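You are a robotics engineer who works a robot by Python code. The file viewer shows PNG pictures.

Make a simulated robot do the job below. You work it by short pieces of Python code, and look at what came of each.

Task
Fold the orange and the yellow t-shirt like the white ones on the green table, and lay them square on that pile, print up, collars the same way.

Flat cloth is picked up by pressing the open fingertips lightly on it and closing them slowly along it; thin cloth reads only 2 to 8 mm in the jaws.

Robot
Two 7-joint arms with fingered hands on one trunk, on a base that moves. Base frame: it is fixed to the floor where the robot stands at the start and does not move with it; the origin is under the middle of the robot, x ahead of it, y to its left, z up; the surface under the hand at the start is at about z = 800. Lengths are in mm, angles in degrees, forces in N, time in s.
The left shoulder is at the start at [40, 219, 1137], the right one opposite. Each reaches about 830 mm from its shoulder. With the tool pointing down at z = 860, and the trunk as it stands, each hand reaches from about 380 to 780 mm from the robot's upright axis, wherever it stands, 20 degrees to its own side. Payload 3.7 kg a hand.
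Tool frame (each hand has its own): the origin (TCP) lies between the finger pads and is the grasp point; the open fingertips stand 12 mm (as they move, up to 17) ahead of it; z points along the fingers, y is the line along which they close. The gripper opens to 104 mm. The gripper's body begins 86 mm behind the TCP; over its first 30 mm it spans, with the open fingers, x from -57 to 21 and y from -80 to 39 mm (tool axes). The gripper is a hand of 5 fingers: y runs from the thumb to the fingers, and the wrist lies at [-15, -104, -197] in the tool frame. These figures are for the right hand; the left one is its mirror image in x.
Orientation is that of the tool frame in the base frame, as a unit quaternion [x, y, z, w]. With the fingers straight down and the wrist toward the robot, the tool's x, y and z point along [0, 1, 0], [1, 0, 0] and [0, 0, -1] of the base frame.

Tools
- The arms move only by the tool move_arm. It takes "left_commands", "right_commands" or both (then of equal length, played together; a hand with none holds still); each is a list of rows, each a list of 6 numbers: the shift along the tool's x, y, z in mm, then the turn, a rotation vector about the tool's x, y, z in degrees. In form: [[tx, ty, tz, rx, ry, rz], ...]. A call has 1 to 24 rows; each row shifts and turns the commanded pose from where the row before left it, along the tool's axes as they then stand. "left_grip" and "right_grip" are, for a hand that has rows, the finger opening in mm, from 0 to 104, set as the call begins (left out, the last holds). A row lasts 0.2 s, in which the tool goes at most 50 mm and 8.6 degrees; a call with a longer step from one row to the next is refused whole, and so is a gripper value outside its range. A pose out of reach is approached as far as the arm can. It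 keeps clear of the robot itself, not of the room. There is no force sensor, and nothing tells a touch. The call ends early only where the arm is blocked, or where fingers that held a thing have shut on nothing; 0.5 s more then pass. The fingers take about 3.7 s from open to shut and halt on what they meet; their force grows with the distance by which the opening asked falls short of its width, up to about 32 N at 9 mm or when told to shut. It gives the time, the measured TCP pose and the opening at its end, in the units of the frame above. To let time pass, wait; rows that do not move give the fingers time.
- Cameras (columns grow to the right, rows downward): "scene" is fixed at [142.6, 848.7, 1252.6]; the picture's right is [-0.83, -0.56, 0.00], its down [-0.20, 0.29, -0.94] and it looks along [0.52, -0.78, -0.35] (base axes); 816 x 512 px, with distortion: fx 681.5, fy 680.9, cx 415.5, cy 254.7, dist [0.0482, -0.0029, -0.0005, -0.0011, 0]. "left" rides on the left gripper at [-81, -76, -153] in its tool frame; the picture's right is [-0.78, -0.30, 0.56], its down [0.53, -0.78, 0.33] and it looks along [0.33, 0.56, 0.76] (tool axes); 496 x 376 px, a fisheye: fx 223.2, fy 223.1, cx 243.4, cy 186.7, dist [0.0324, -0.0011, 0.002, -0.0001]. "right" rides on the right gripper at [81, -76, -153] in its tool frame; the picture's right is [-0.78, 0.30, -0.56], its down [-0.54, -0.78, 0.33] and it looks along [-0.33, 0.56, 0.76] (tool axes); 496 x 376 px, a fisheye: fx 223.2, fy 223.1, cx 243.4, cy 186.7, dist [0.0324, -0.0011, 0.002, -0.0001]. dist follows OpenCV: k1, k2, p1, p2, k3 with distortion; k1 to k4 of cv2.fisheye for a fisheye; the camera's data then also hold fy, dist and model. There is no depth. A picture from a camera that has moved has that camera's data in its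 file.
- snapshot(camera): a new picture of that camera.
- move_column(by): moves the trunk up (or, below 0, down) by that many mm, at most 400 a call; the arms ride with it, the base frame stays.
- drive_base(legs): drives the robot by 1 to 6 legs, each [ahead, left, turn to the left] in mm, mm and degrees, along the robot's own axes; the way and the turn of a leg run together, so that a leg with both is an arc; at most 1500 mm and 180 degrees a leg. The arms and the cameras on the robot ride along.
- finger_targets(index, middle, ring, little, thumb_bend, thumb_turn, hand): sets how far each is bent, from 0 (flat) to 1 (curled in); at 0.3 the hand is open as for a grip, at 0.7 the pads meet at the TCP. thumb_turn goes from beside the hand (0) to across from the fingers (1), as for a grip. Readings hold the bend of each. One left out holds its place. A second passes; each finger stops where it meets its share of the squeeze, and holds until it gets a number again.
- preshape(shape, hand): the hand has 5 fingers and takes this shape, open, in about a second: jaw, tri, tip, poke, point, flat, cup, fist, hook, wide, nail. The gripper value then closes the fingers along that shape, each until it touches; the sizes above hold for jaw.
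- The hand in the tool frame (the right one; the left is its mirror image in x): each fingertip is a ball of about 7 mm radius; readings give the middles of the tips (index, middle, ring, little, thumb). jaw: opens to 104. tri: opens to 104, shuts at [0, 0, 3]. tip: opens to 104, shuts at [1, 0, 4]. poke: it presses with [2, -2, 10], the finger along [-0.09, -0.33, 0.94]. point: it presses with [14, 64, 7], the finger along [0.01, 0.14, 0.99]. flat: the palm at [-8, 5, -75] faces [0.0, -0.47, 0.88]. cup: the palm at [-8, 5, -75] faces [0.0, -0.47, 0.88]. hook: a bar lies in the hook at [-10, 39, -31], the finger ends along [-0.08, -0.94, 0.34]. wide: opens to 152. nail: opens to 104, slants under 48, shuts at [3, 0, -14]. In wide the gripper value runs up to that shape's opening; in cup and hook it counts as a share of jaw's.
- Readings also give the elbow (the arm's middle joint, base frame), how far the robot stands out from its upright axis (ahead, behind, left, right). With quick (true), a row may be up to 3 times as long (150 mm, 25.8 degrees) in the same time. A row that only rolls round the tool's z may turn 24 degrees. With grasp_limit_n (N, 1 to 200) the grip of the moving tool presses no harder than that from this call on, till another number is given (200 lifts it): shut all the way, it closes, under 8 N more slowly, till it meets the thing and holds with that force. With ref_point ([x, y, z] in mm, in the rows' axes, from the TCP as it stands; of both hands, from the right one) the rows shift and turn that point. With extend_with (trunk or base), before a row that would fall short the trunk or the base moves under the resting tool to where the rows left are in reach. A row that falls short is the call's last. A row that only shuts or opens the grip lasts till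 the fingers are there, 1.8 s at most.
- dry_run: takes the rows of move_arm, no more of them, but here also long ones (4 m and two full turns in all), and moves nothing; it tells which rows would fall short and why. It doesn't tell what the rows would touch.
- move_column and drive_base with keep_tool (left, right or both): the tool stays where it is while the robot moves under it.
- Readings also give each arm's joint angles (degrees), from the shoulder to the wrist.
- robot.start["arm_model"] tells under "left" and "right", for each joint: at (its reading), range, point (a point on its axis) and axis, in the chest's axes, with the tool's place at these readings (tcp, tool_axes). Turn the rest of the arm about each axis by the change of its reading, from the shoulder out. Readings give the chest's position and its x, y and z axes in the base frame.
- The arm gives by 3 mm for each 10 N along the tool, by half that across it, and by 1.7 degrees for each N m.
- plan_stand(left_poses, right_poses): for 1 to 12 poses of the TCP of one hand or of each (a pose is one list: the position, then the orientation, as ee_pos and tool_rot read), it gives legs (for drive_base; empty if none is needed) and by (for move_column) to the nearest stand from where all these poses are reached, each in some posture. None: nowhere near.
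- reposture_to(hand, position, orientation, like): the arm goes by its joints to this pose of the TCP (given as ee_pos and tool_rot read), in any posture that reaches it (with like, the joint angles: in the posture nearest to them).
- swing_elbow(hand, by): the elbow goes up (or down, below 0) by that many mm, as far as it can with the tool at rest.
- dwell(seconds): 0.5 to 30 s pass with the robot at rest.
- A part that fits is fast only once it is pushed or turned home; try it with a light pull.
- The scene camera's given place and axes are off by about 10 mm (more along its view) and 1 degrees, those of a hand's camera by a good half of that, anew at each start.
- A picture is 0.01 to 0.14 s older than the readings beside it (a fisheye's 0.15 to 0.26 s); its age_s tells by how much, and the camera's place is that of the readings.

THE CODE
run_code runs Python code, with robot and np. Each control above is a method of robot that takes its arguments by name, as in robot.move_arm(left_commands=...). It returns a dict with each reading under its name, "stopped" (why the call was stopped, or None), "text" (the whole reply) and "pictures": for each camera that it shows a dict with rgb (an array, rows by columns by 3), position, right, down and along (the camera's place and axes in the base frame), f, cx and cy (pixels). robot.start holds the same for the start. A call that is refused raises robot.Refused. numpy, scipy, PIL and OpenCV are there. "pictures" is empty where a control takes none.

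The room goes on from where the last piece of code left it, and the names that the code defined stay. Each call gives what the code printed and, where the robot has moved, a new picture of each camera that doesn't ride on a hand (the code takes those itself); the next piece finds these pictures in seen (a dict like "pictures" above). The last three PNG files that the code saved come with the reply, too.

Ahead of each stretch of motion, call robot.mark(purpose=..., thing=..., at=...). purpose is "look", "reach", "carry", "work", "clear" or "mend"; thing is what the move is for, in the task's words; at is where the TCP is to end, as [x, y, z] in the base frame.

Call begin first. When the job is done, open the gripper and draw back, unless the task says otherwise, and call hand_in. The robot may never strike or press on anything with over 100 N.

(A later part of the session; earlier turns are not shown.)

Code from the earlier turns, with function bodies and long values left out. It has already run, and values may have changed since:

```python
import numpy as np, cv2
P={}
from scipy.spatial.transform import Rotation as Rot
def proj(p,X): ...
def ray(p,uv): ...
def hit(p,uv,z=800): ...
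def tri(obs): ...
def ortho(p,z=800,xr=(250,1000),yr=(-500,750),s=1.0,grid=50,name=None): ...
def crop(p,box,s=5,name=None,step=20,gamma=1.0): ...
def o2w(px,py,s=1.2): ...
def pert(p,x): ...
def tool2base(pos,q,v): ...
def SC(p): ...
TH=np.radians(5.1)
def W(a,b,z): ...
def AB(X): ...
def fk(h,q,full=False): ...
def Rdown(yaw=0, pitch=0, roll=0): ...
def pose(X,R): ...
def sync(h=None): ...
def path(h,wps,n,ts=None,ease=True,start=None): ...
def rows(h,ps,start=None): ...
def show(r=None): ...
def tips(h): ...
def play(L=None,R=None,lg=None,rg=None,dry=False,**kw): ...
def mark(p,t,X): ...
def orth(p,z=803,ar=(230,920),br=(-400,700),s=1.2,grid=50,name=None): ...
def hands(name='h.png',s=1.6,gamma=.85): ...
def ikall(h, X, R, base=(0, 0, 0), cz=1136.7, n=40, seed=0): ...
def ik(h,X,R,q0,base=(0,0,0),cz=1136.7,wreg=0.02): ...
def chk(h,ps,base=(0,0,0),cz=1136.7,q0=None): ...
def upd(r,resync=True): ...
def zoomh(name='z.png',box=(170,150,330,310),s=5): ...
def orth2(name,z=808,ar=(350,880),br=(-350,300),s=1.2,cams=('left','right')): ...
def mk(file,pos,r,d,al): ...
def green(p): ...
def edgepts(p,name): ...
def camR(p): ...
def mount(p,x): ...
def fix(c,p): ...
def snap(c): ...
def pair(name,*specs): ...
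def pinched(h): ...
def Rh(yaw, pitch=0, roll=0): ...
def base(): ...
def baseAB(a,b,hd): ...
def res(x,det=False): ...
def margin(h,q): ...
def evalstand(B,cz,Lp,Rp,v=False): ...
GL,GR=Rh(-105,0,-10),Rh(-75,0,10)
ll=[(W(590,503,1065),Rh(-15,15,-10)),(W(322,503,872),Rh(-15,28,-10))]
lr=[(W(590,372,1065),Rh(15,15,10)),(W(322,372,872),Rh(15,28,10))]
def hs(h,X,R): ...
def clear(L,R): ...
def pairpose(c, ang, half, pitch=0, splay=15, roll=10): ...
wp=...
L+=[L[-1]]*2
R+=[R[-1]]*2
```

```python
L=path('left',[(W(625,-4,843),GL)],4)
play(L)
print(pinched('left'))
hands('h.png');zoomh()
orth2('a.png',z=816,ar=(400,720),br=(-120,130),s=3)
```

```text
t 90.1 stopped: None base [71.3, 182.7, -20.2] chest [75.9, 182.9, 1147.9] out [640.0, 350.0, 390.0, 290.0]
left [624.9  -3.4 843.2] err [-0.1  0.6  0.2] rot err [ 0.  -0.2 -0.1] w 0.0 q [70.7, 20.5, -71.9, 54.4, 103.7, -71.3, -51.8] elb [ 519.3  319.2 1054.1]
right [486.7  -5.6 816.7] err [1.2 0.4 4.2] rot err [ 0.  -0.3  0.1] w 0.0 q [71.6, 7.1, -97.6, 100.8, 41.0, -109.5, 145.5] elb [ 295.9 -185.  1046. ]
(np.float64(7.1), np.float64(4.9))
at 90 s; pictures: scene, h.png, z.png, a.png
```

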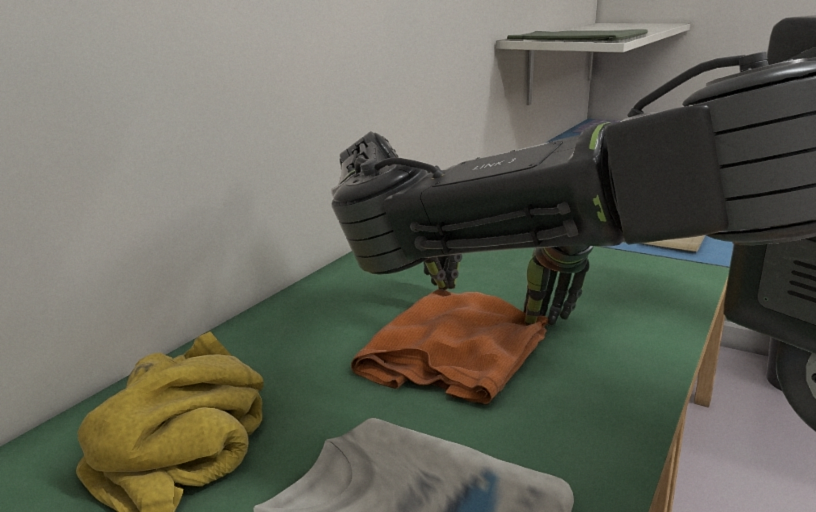

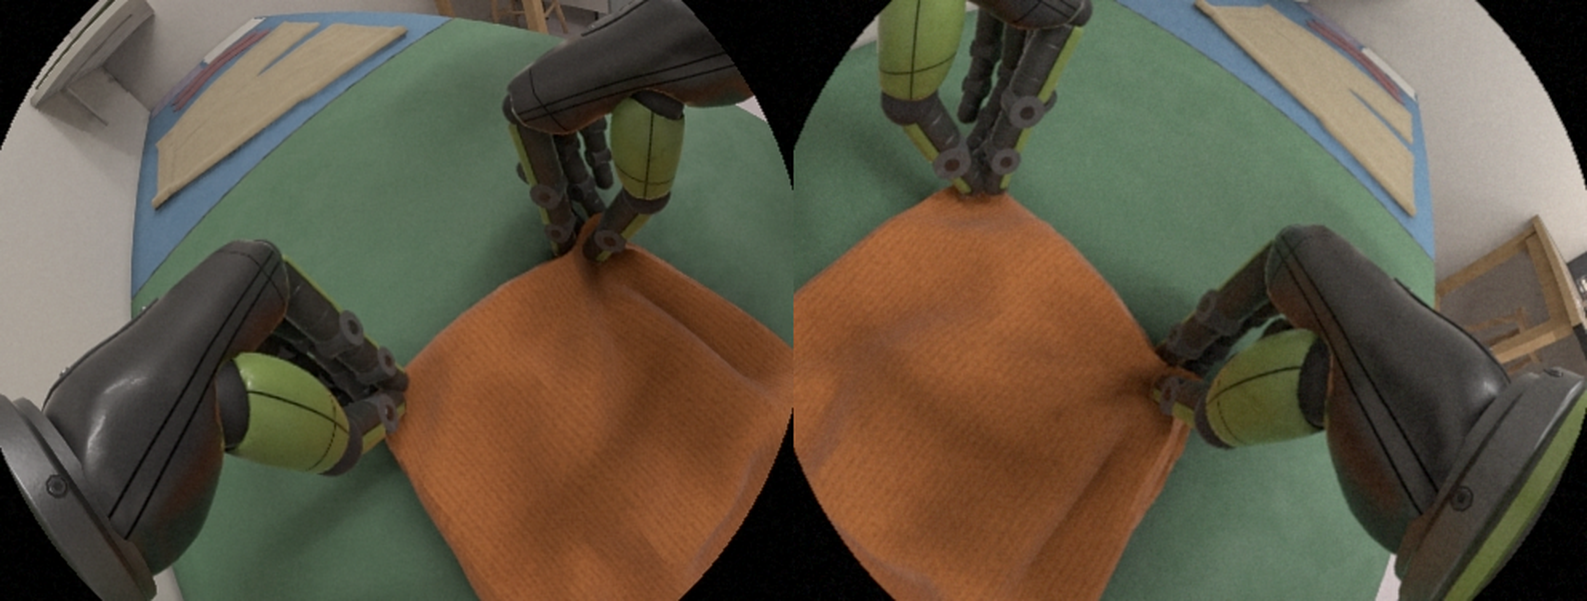

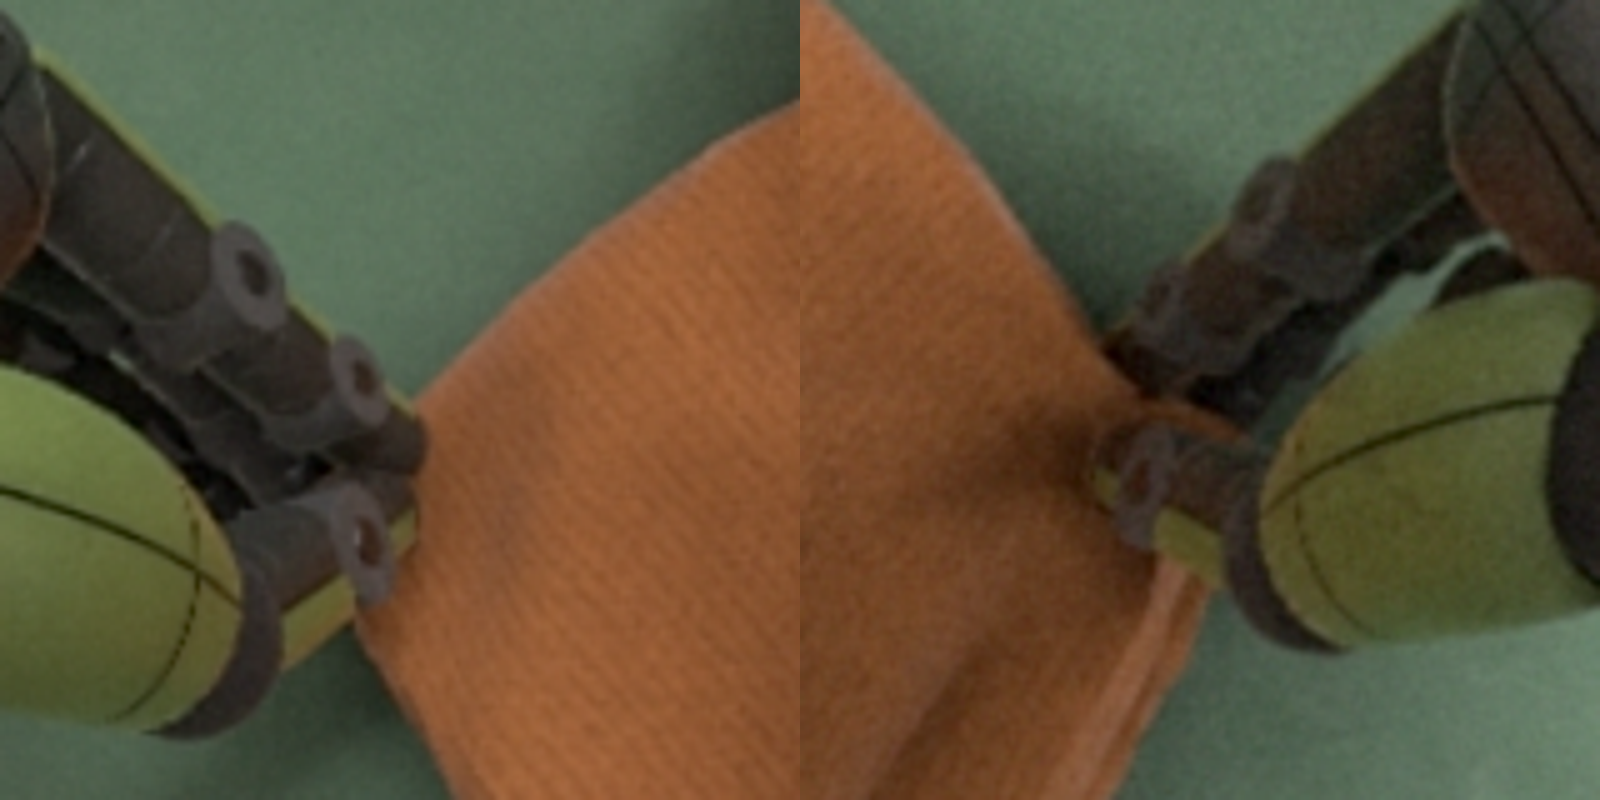

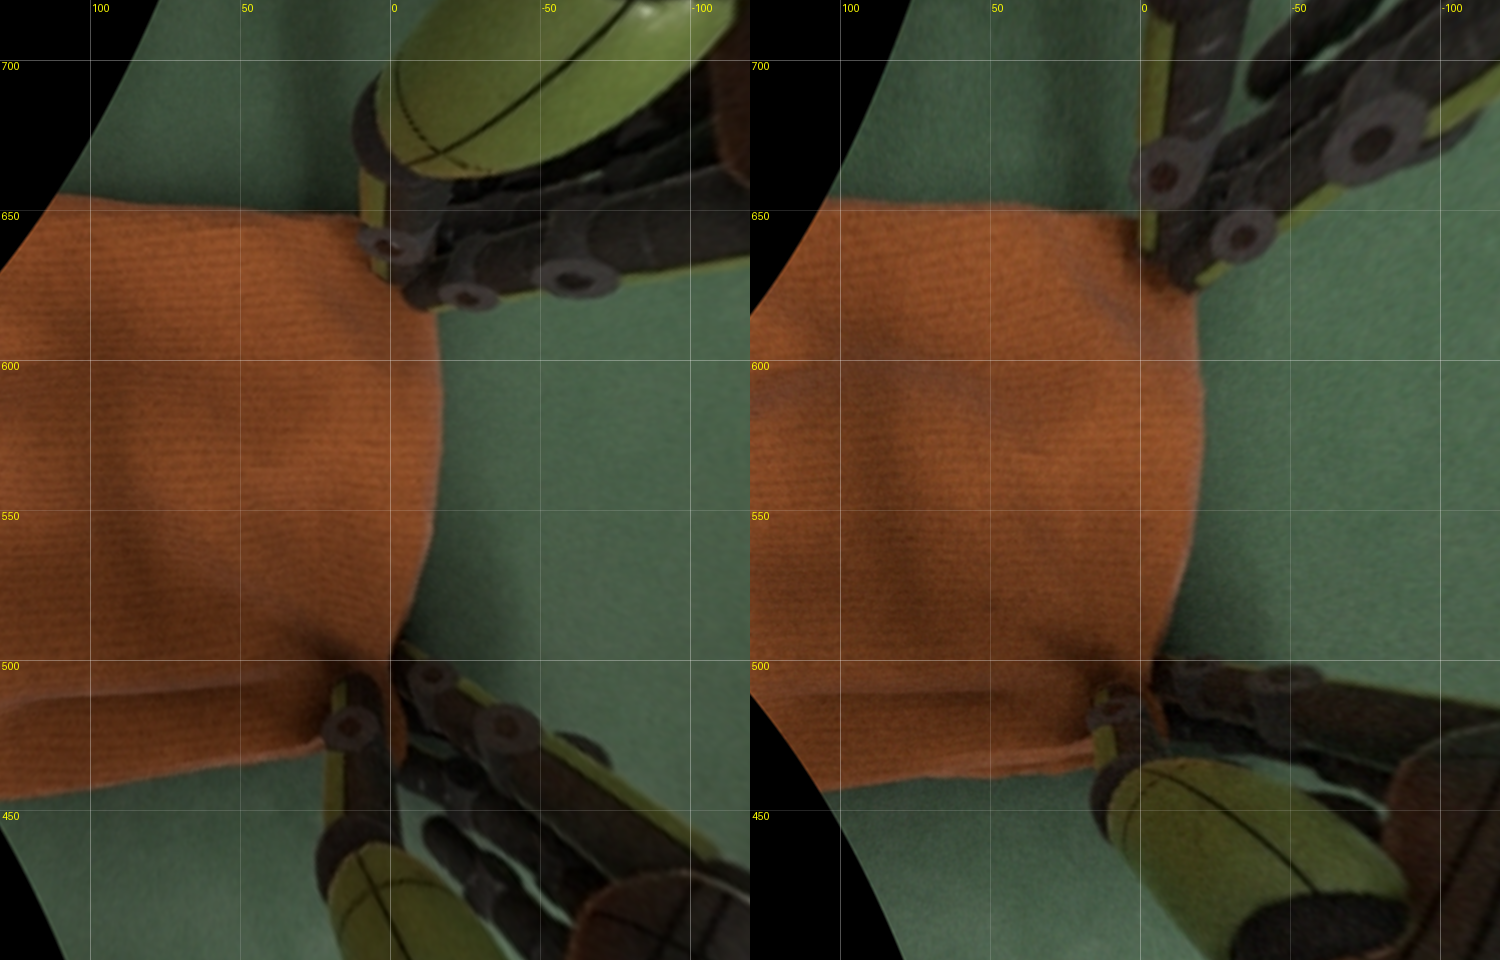

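```python
mark('mend','orange t-shirt, far corner of the fold',W(618,-6,817))
GL2=Rh(-103,-7,-8)
L=path('left',[(W(620,-6,846),GL2)],5,ease=False)+[(W(620,-6,846),GL2)]*2
L+=path('left',[(W(620,-6,817.5),GL2)],5,start=L[-1])
print(clear(L,None))
play(L,lg=46)
tips('left')
zoomh('a.png',box=(150,150,330,330),s=4)
```

```text
[26, 24, 22, 21, 20, 20, 20, 18, 15, 12, 10, 10]
t 93.1 stopped: None base [71.3, 182.7, -20.2] chest [75.5, 182.9, 1147.9] out [630.0, 350.0, 370.0, 290.0]
left [619.8  -5.3 818.5] err [-0.2  0.7  1. ] rot err [-0.1 -0.1  0.1] w 46.3 q [70.7, 18.5, -75.6, 55.3, 97.3, -69.6, -46.2] elb [ 517.4  307.3 1051.9]
right [486.5  -5.7 816.8] err [1.  0.3 4.3] rot err [ 0.  -0.3  0.1] w 0.0 q [71.6, 7.1, -97.6, 100.8, 40.9, -109.5, 145.5] elb [ 295.9 -185.  1046. ]
left tool [[-5.6, 30.0, 4.0], [11.2, 30.6, 4.8], [28.4, 32.3, 0.7], [43.2, 33.1, -12.1], [0.1, -31.3, 3.4]] bend [0.53, 0.53, 0.52, 0.52, 0.52, 1.0]
   ab [[606.8, -32.4, 811.7], [622.8, -36.6, 808.6], [639.4, -42.6, 810.1], [654.9, -48.6, 820.5], [627.0, 25.3, 818.9]]
at 93 s; pictures: scene, a.png
```

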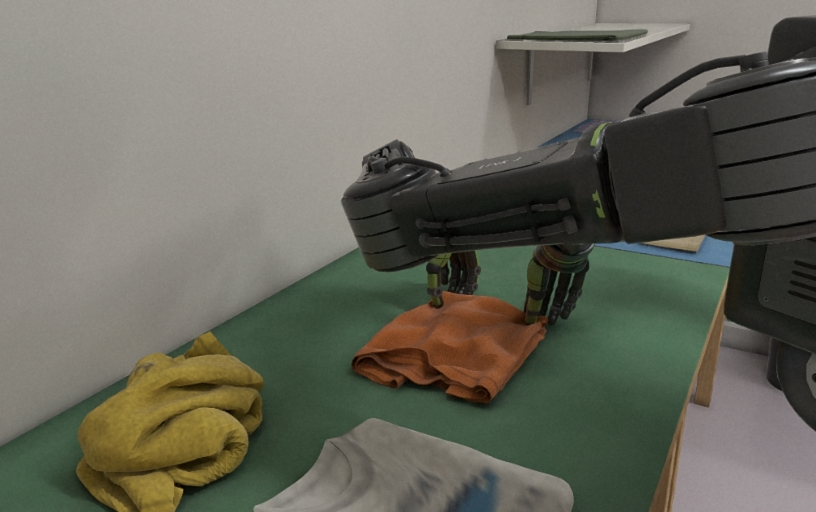

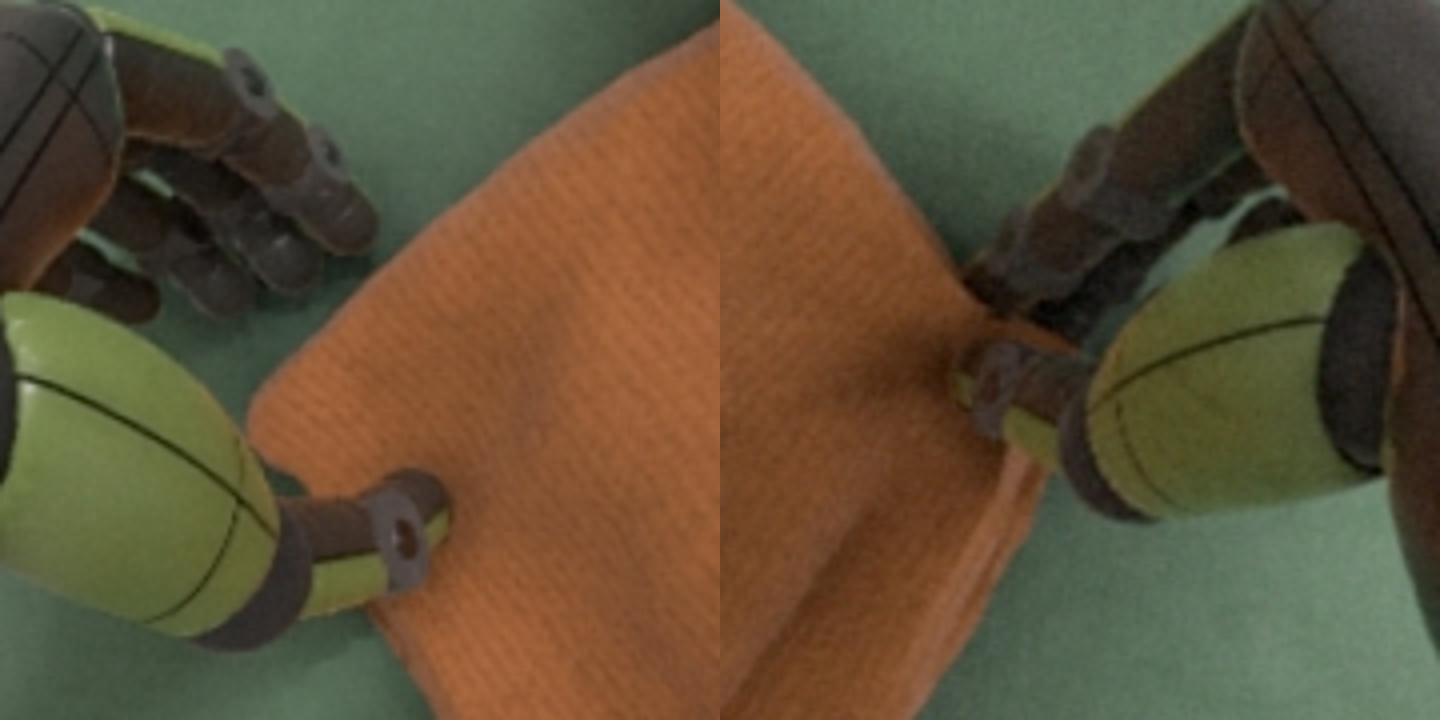

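```python
L=path('left',[(W(620,-6,816.3),GL2),(W(621,-2,813.5),GL2)],8,ts=[.13,1],ease=False);L+=[L[-1]]*2
play(L,lg=0,grasp_limit_n=12)
print(pinched('left'));tips('left')
hands('h.png');zoomh()
```

```text
t 95.5 stopped: None base [71.3, 182.7, -20.2] chest [74.8, 182.9, 1147.9] out [630.0, 350.0, 380.0, 290.0]
left [620.9  -1.5 816.8] err [-0.1  0.5  3.3] rot err [ 0.2 -0.2  0.2] w 2.2 q [70.4, 18.9, -75.5, 55.4, 97.2, -69.7, -46.5] elb [ 517.6  309.2 1050.9]
right [486.5  -5.5 816.8] err [1.  0.5 4.3] rot err [ 0.  -0.3  0.1] w 0.0 q [71.6, 7.1, -97.6, 100.7, 40.9, -109.4, 145.4] elb [ 295.9 -185.  1046. ]
(np.float64(21.900000000000002), np.float64(20.1))
left tool [[-5.7, 2.3, 3.6], [11.4, 0.5, 4.4], [28.4, -0.7, 0.7], [43.3, 1.8, -12.4], [-0.8, -19.6, 3.1]] bend [0.71, 0.71, 0.72, 0.72, 0.62, 1.0]
   ab [[614.5, -1.9, 813.8], [631.4, -3.8, 810.9], [648.5, -6.9, 812.3], [663.6, -14.6, 822.8], [624.5, 18.0, 816.3]]
at 99 s; pictures: scene, h.png, z.png
```

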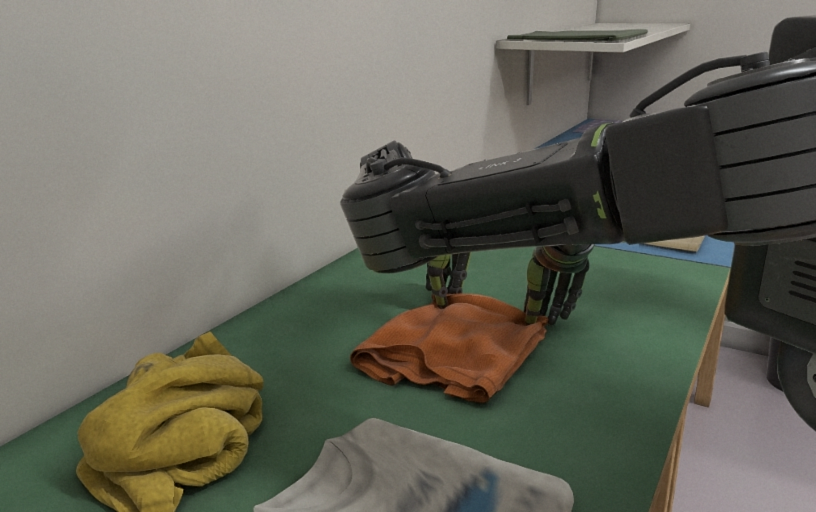

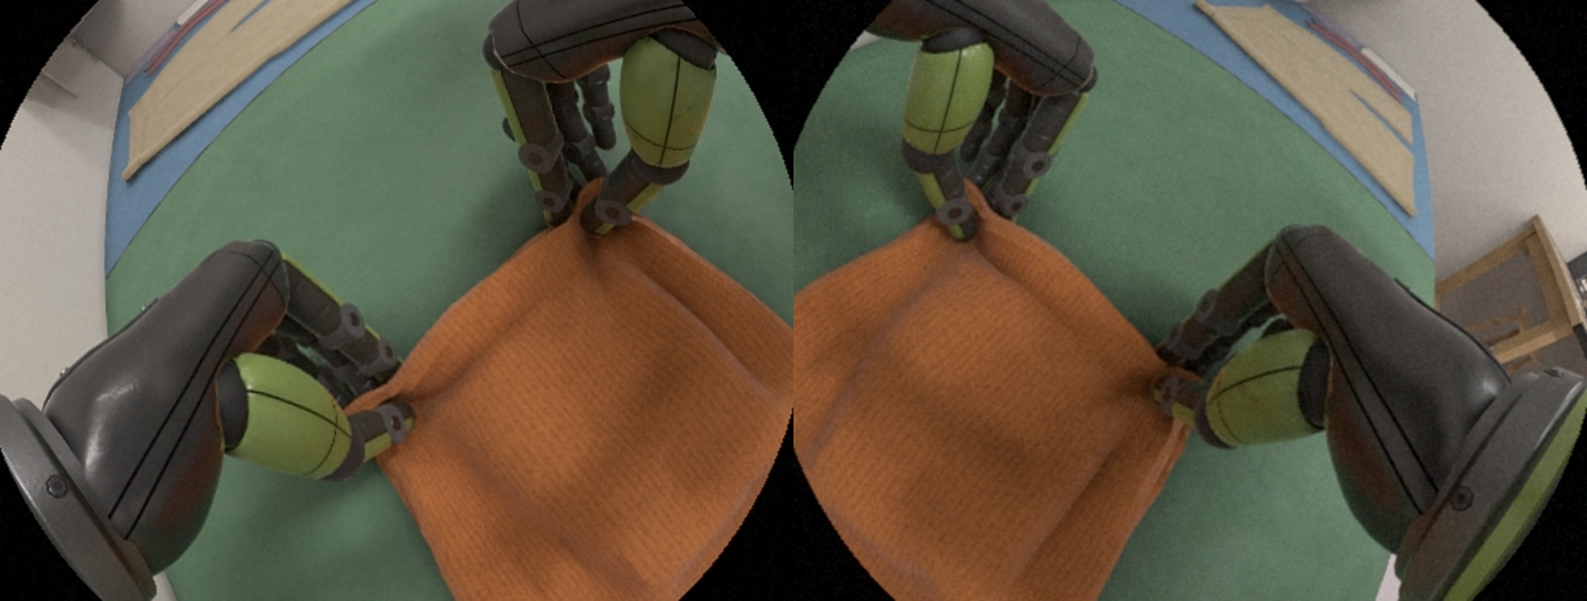

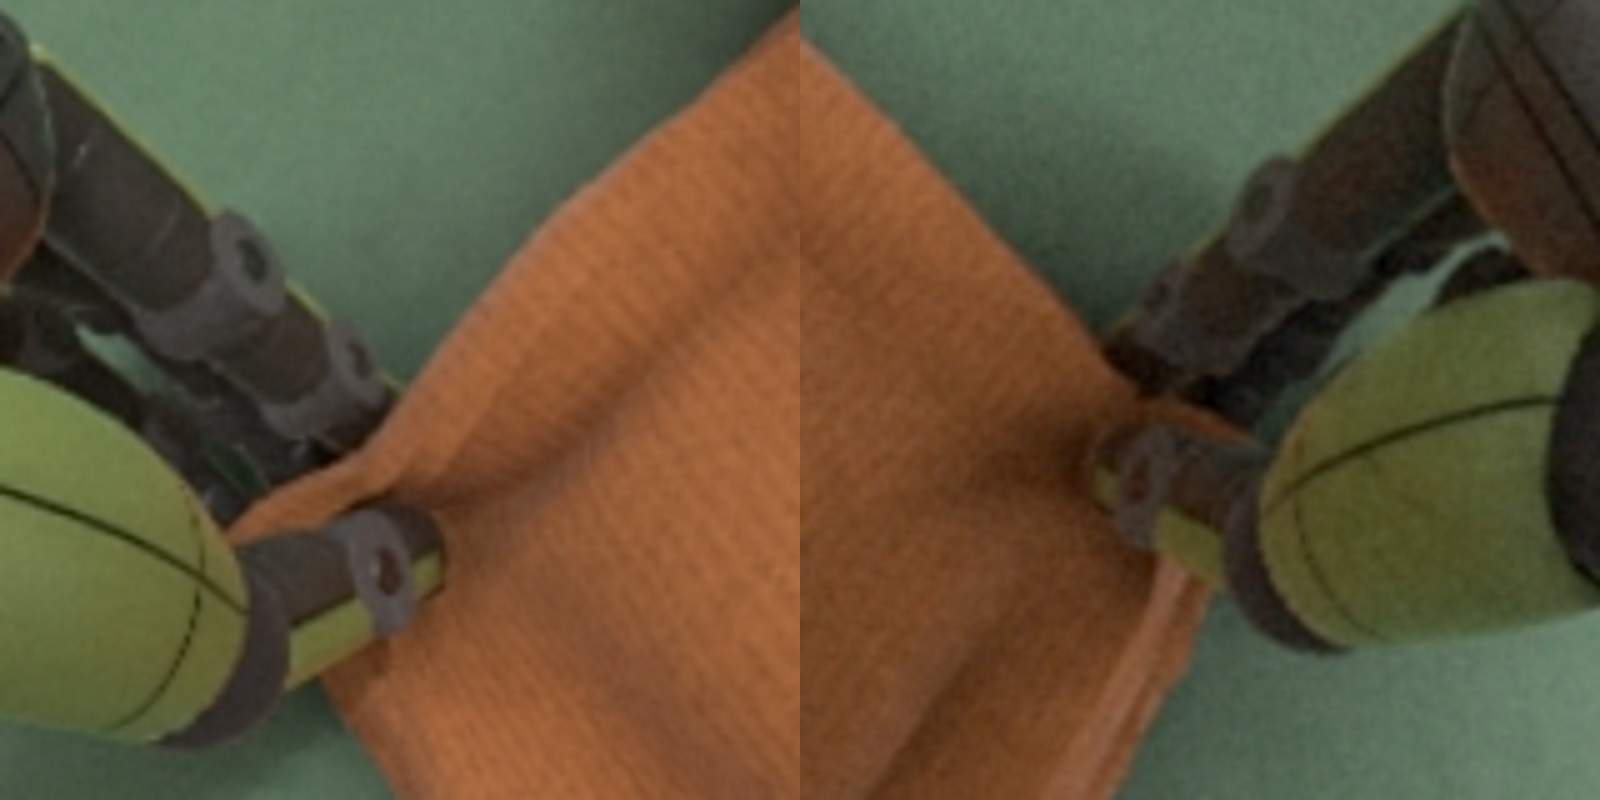

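```python
mark('carry','orange t-shirt, onto the white pile',W(320,437,872))
wp=[pairpose((553,8,850),-90,68,-7),pairpose((553,65,950),-89,68,-14),pairpose((550,135,1030),-80,68,-14),pairpose((545,160,1062),-62,68,-8)]
ts=[.17,.5,.8,1]
L=path('left',[w[0] for w in wp],17,ts=ts);R=path('right',[w[1] for w in wp],17,ts=ts)
print(clear(L,R));play(L,R,dry=True)
play(L,R)
print(pinched('left'),pinched('right'))
hands('h.png')
```

```text
[10, 13, 18, 19, 19, 19, 19, 19, 19, 20, 20, 19, 19, 19, 19, 19, 19]
left_commands 17 max step 26.0 6.1
right_commands 17 max step 24.3 6.1
every row is in reach
left fingertips at the last pose, as now bent (base frame): [[580.0, 242.0, 1059.0], [594.0, 248.0, 1056.0], [611.0, 256.0, 1057.0], [628.0, 257.0, 1065.0], [578.0, 262.0, 1061.0]]
right fingertips at the last pose, as now bent (base frame): [[481.0, 174.0, 1057.0], [469.0, 160.0, 1054.0], [453.0, 153.0, 1055.0], [444.0, 138.0, 1064.0], [464.0, 180.0, 1060.0]]
t 103.7 stopped: None base [71.3, 182.7, -20.2] chest [76.4, 184.4, 1148.2] out [540.0, 350.0, 550.0, 270.0]
left [ 605.1  192.5 1062. ] err [0.1 0.5 0. ] rot err [ 0.1 -0.1 -0.2] w 0.0 q [89.2, 57.5, -66.7, 94.8, 107.9, -85.8, -7.2] elb [ 497.3  510.7 1153.8]
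right [ 485.4  129.2 1061.7] err [ 0.4  1.1 -0.3] rot err [-0.2  0.1 -0.1] w 0.0 q [115.0, -2.0, -89.3, 101.2, 84.3, -93.7, 129.2] elb [ 304.3 -133.5 1282.2]
(np.float64(17.5), np.float64(18.0)) (np.float64(14.6), np.float64(14.4))
at 105 s; pictures: scene, h.png
```

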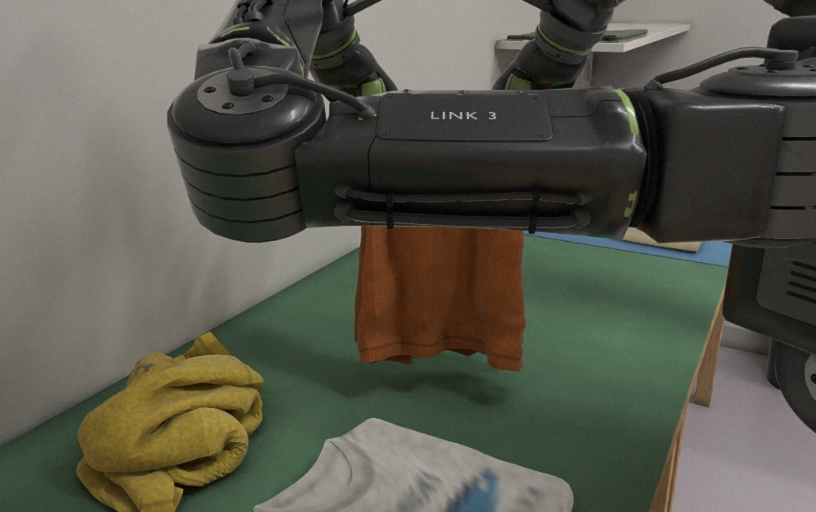

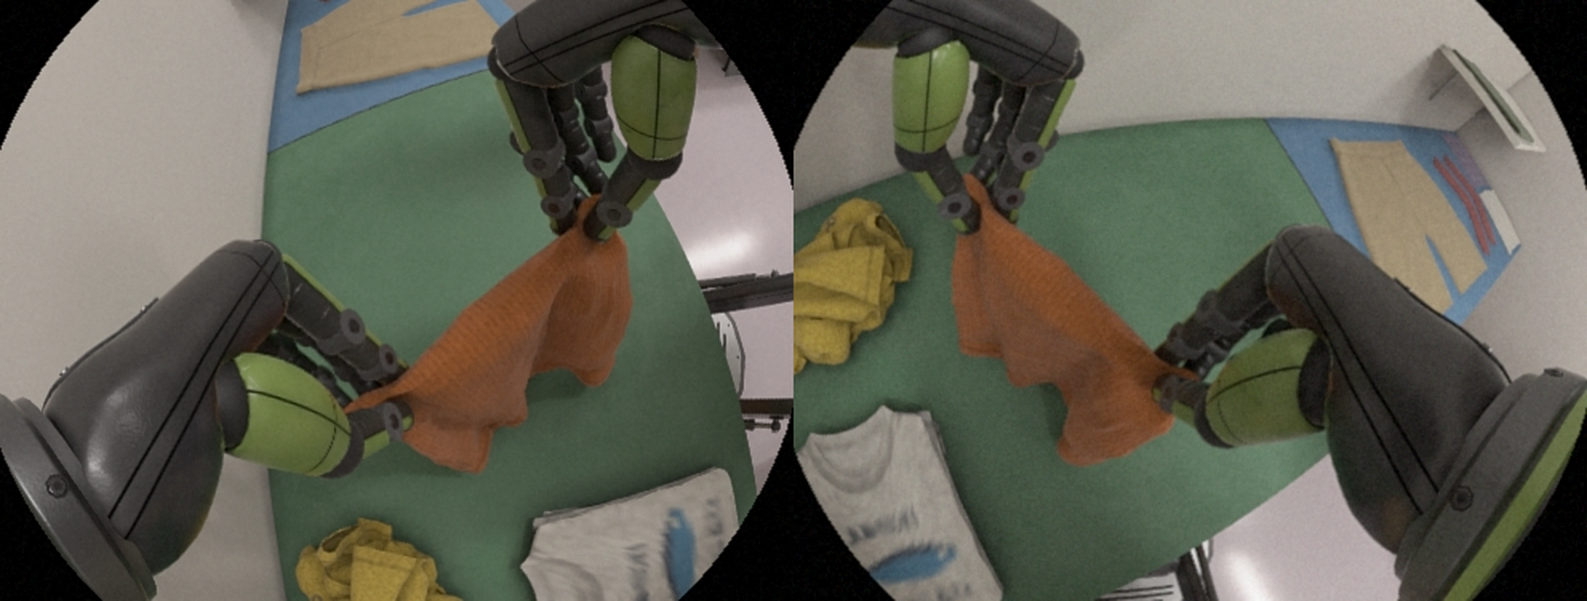

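```python
def leg_to(a,b,hd):
    x,y,h=base();T=baseAB(a,b,hd);d=Rot.from_euler('z',-h,degrees=True).apply([T[0]-x,T[1]-y,0]);return [float(d[0]),float(d[1]),float(T[2]-h)]
print(evalstand(baseAB(-40,180,15),1228,ll,lr,True))
lg=leg_to(-40,180,15);print(lg)
upd(robot.move_column(by=80))
```

```text
left [ 590.  503. 1065.] [ 70.  28. -48.  62.  72. -57.  -5.] 0.0 elbow [ 173.  603. 1143.]
   left [322. 503. 872.] [ 51.  73. -95. 114. 123.  16. -46.] 0.0 elbow [ -54.  712. 1159.]
   right [ 590.  372. 1065.] [ 76.  10. -68.  75.  30. -71.  67.] 0.0 elbow [ 362.   20. 1158.]
   right [322. 372. 872.] [ 28.   6. -82. 105. -35. -89.  88.] 0.0 elbow [208.   4. 951.]
26.2
[-116.91628896184982, -50.44189244331398, 40.3]
t 110.5 stopped: None base [71.3, 182.7, -20.2] chest [77.5, 184.1, 1229.3] out [540.0, 290.0, 550.0, 270.0]
left [ 605.5  193.  1141.3] err [0. 0. 0.] rot err [0. 0. 0.] w 0.0 q [89.3, 57.8, -67.2, 95.2, 108.0, -85.4, -7.3] elb [ 496.6  512.  1234.9]
right [ 485.3  129.8 1139.8] err [0. 0. 0.] rot err [0. 0. 0.] w 0.0 q [114.7, -2.1, -89.5, 101.6, 84.1, -93.5, 129.6] elb [ 305.3 -133.8 1362.8]
at 111 s; pictures: scene
```

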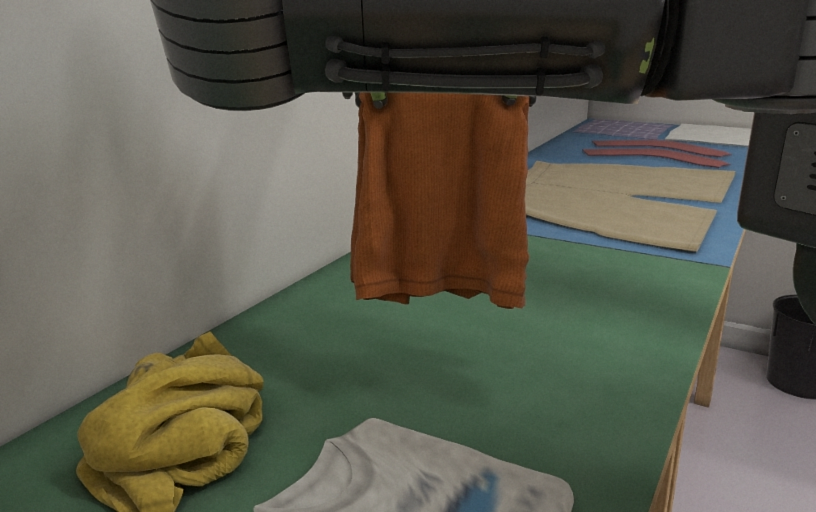

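```python
def leg_to(a,b,hd):
    x,y,h=base();T=baseAB(a,b,hd);th=T[2]-h
    d=Rot.from_euler('z',-h-th/2,degrees=True).apply([T[0]-x,T[1]-y,0])/np.sinc(th/360);return [float(d[0]),float(d[1]),float(th)]
lg=leg_to(-40,180,15);print(lg)
r=robot.drive_base(legs=[lg]);upd(r);print(AB(np.array(list(base()[:2])+[0])))
hands('h.png')
orth2('a.png',z=843,ar=(250,700),br=(250,650),s=2)
```

```text
[-129.79554118005578, -7.227394210453111, 40.3]
t 113.8 stopped: None base [-55.2, 175.3, 19.9] chest [-51.4, 178.7, 1229.5] out [540.0, 290.0, 550.0, 270.0]
left [ 345.1  526.2 1142.1] err [0. 0. 0.] rot err [0. 0. 0.] w 0.0 q [89.3, 57.7, -67.2, 95.0, 108.0, -85.5, -7.3] elb [  56.3  698.9 1236. ]
right [ 294.1  400.2 1141.4] err [0. 0. 0.] rot err [0. 0. 0.] w 0.0 q [114.8, -2.1, -89.4, 101.5, 84.1, -93.6, 129.6] elb [ 327.7   83.3 1363.1]
[-39.4 179.5   0. ]
at 115 s; pictures: scene, h.png, a.png
```

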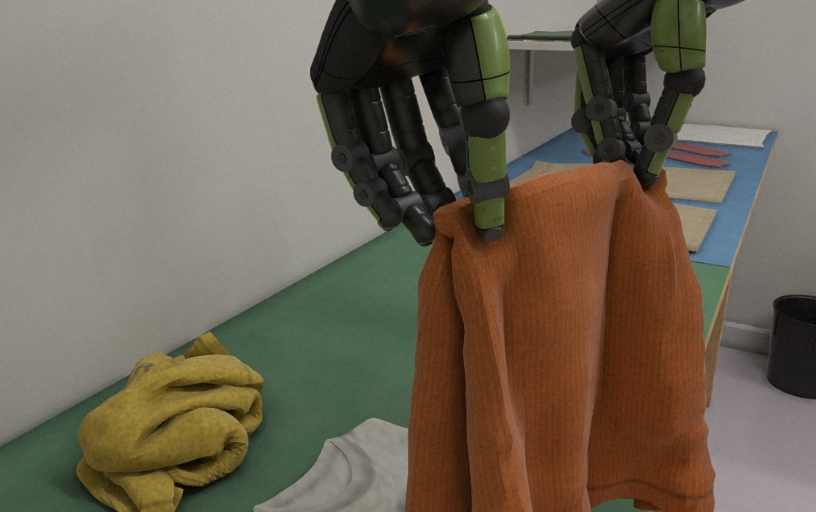

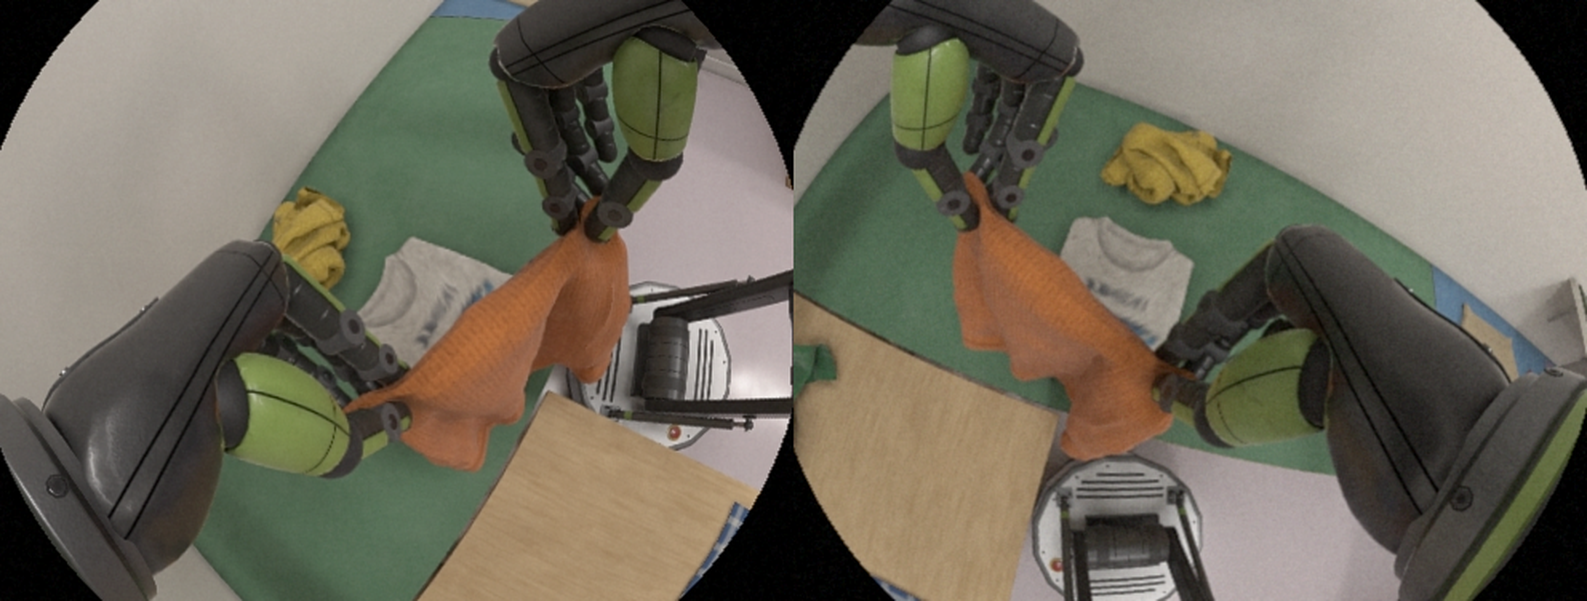

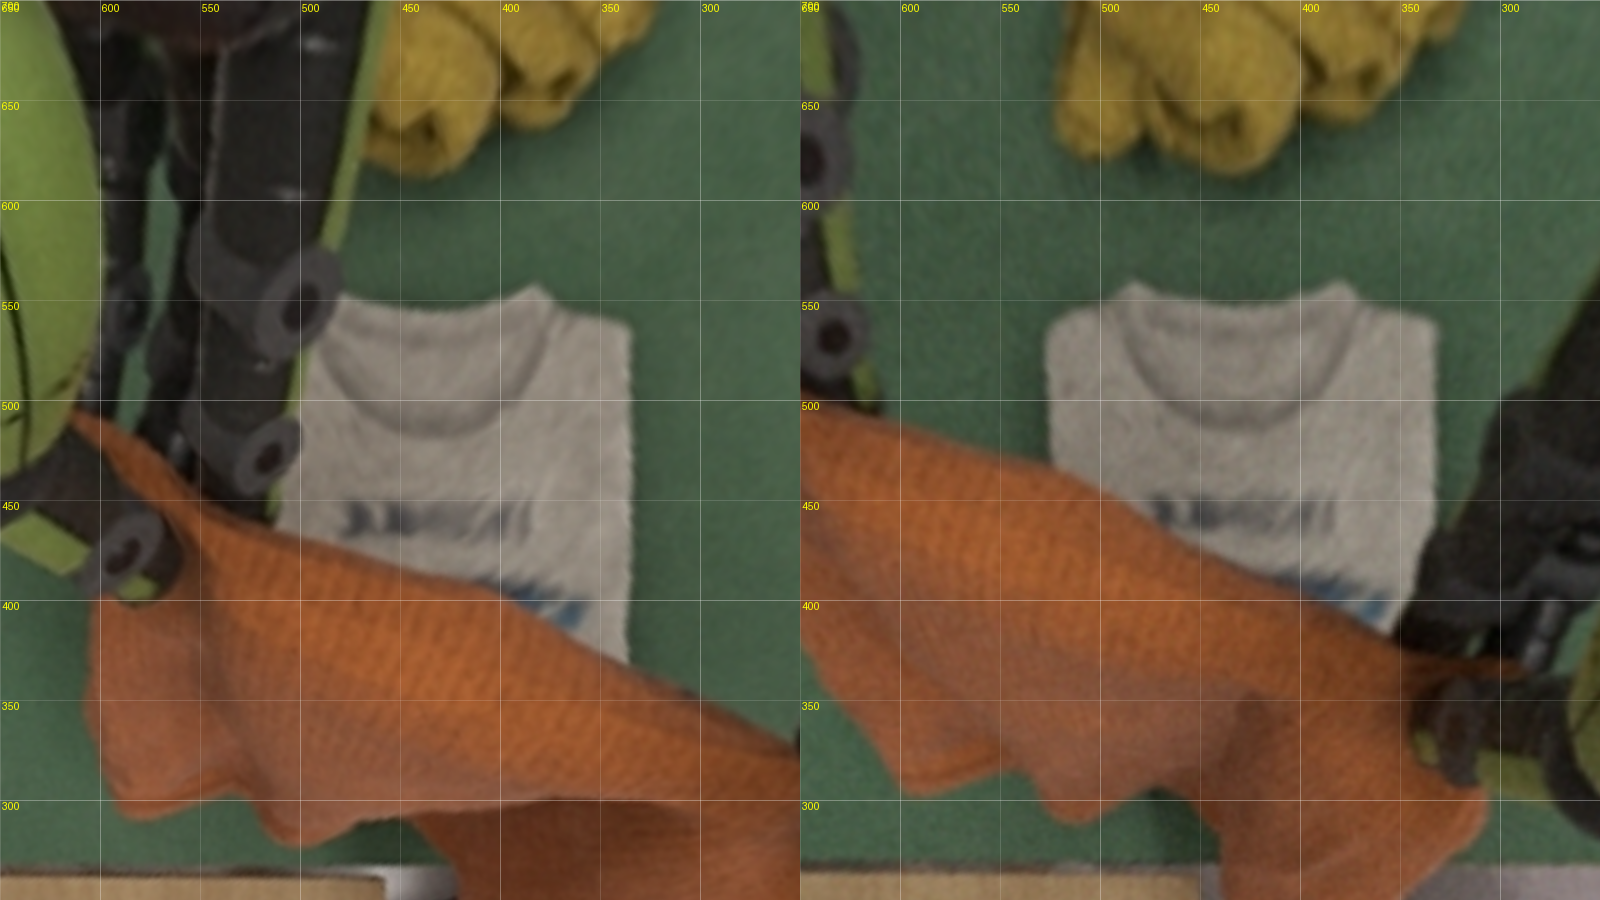

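```python
print('side table corner',AB(tri([(P['left'],(548/1.6,391/1.6)),(P['right'],((1058-794)/1.6,413/1.6))])[0]))
def pp(c,ang,pitch,half=70,dl=(0,0,0)):
    l,r=pairpose(c,ang,half,pitch);d=W(*dl)/2
    return (l[0]+d,l[1]),(r[0]-d,r[1])
wp=[pp((450,440,1128),-8,0,69,(0,0,-6)),pp((560,432,1100),0,8,70,(4,0,-12)),pp((577,432,1062),0,10,70,(4,0,-12))]
ts=[.42,.8,1]
L=path('left',[w[0] for w in wp],14,ts=ts);R=path('right',[w[1] for w in wp],14,ts=ts)
wp2=[pp((538,432,1058),0,12,70,(6,0,-12)),pp((480,432,1012),0,16,70,(8,0,-10)),pp((400,432,937),0,22,70,(12,0,-6)),pp((345,432,885),0,26,70,(16,0,-2)),pp((325,432,870),0,28,70,(16,0,0))]
print(clear(L,R))
play(L+[w[0] for w in wp2],R+[w[1] for w in wp2],dry=True)
play(L,R)
hands('h.png')
```

```text
side table corner [261.9 455.1 826.1]
[18, 19, 19, 20, 21, 21, 22, 22, 23, 24, 24, 24, 24, 24]
left_commands 19 max step 106.8 6.0
right_commands 19 max step 112.5 6.0
every row is in reach
left fingertips at the last pose, as now bent (base frame): [[288.0, 521.0, 868.0], [292.0, 538.0, 866.0], [293.0, 556.0, 869.0], [293.0, 572.0, 880.0], [274.0, 533.0, 859.0]]
right fingertips at the last pose, as now bent (base frame): [[287.0, 398.0, 868.0], [294.0, 381.0, 867.0], [295.0, 364.0, 868.0], [297.0, 348.0, 880.0], [276.0, 388.0, 863.0]]
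t 118.6 stopped: None base [-55.2, 175.3, 19.9] chest [-48.7, 178.2, 1229.2] out [730.0, 290.0, 450.0, 340.0]
left [ 580.3  502.2 1056.8] err [1.3 0.2 0.8] rot err [-0.  -0.2 -0. ] w 0.0 q [81.4, 33.0, -72.3, 63.9, 86.4, -51.5, -2.1] elb [ 168.2  624.5 1195.2]
right [ 574.9  361.5 1067.5] err [-0.1 -0.5 -0.5] rot err [ 0.2  0.2 -0. ] w 0.0 q [100.3, 13.7, -103.0, 78.6, 57.6, -58.7, 80.8] elb [ 370.7    4.  1280.9]
at 120 s; pictures: scene, h.png
```

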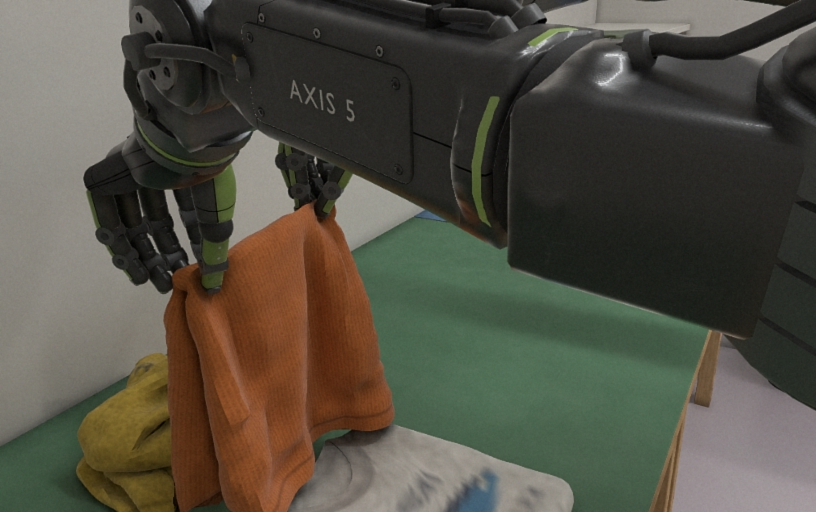

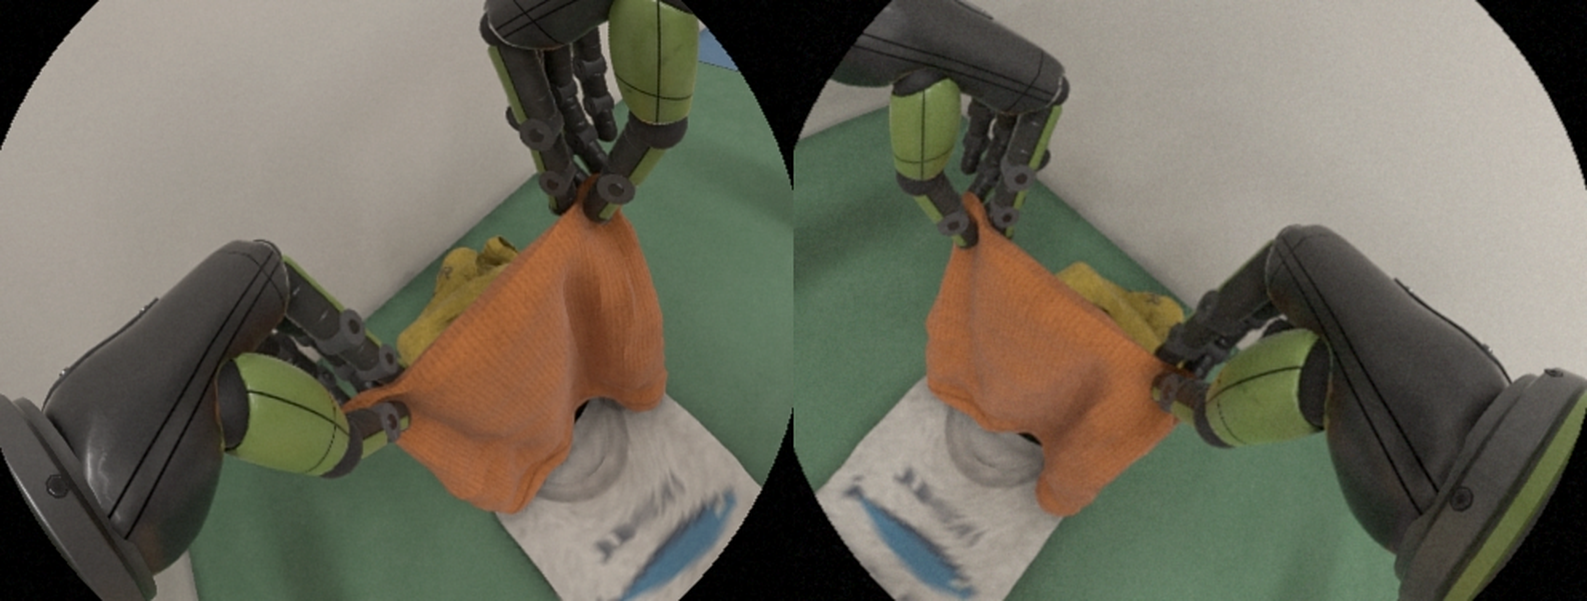

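```python
wp=[pp((522,432,1058),0,13,71,(6,0,-10)),pp((470,432,1015),0,17,71,(8,0,-8)),pp((405,432,945),0,22,71,(12,0,-5))]
L=path('left',[w[0] for w in wp],12);R=path('right',[w[1] for w in wp],12)
play(L,R)
hands('h.png')
```

```text
t 122.8 stopped: None base [-55.2, 175.3, 19.9] chest [-50.8, 178.6, 1230.2] out [560.0, 290.0, 570.0, 300.0]
left [411.1 502.9 942.4] err [ 0.1 -0.1 -0.1] rot err [-0.   0.2  0. ] w 0.0 q [54.0, 64.1, -72.8, 109.9, 49.0, -24.3, 29.3] elb [  -2.4  703.1 1143.9]
right [398.8 360.5 946.8] err [-0.2 -0.5 -0.7] rot err [-0.   0.2 -0.1] w 0.0 q [89.8, 5.2, -116.8, 110.1, 23.7, -86.8, 122.2] elb [ 368.    50.7 1220.8]
at 124 s; pictures: scene, h.png
```

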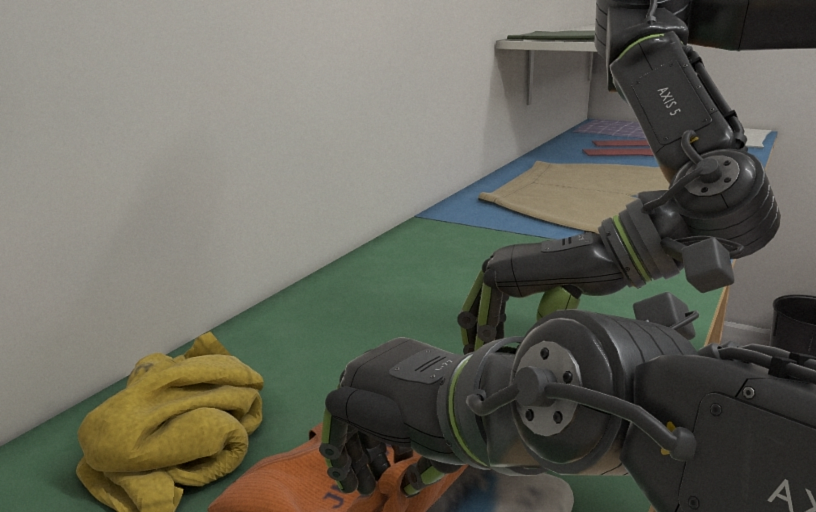

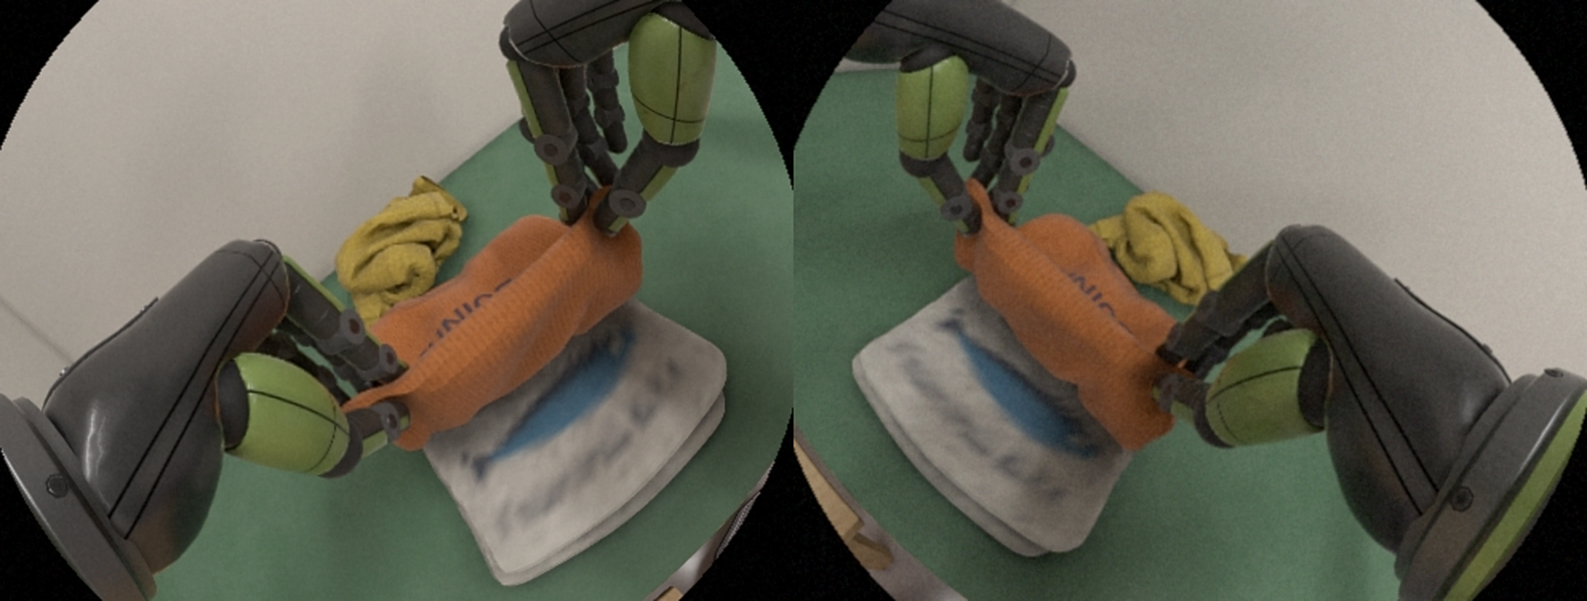

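```python
wp=[pp((362,432,902),0,26,71,(14,0,-2)),pp((332,432,876),0,28,71,(16,0,0))]
L=path('left',[w[0] for w in wp],7);R=path('right',[w[1] for w in wp],7)
play(L,R)
hands('h.png')
orth2('a.png',z=862,ar=(250,700),br=(250,650),s=2)
```

```text
t 130.0 stopped: None base [-55.2, 175.3, 19.9] chest [-51.7, 178.5, 1230.2] out [480.0, 290.0, 580.0, 280.0]
left [340.3 502.7 876.1] err [ 0.3 -0.3  0.1] rot err [ 0.   0.3 -0.1] w 0.0 q [17.1, 67.1, -50.4, 114.7, 13.7, -12.7, 47.1] elb [ -79.6  691.9 1103. ]
right [324.  361.1 876. ] err [-0.   0.1  0. ] rot err [-0.1  0.1 -0.3] w 0.0 q [67.9, -0.5, -118.1, 107.6, 2.3, -103.4, 119.6] elb [ 333.7   73.6 1103. ]
at 132 s; pictures: scene, h.png, a.png
```

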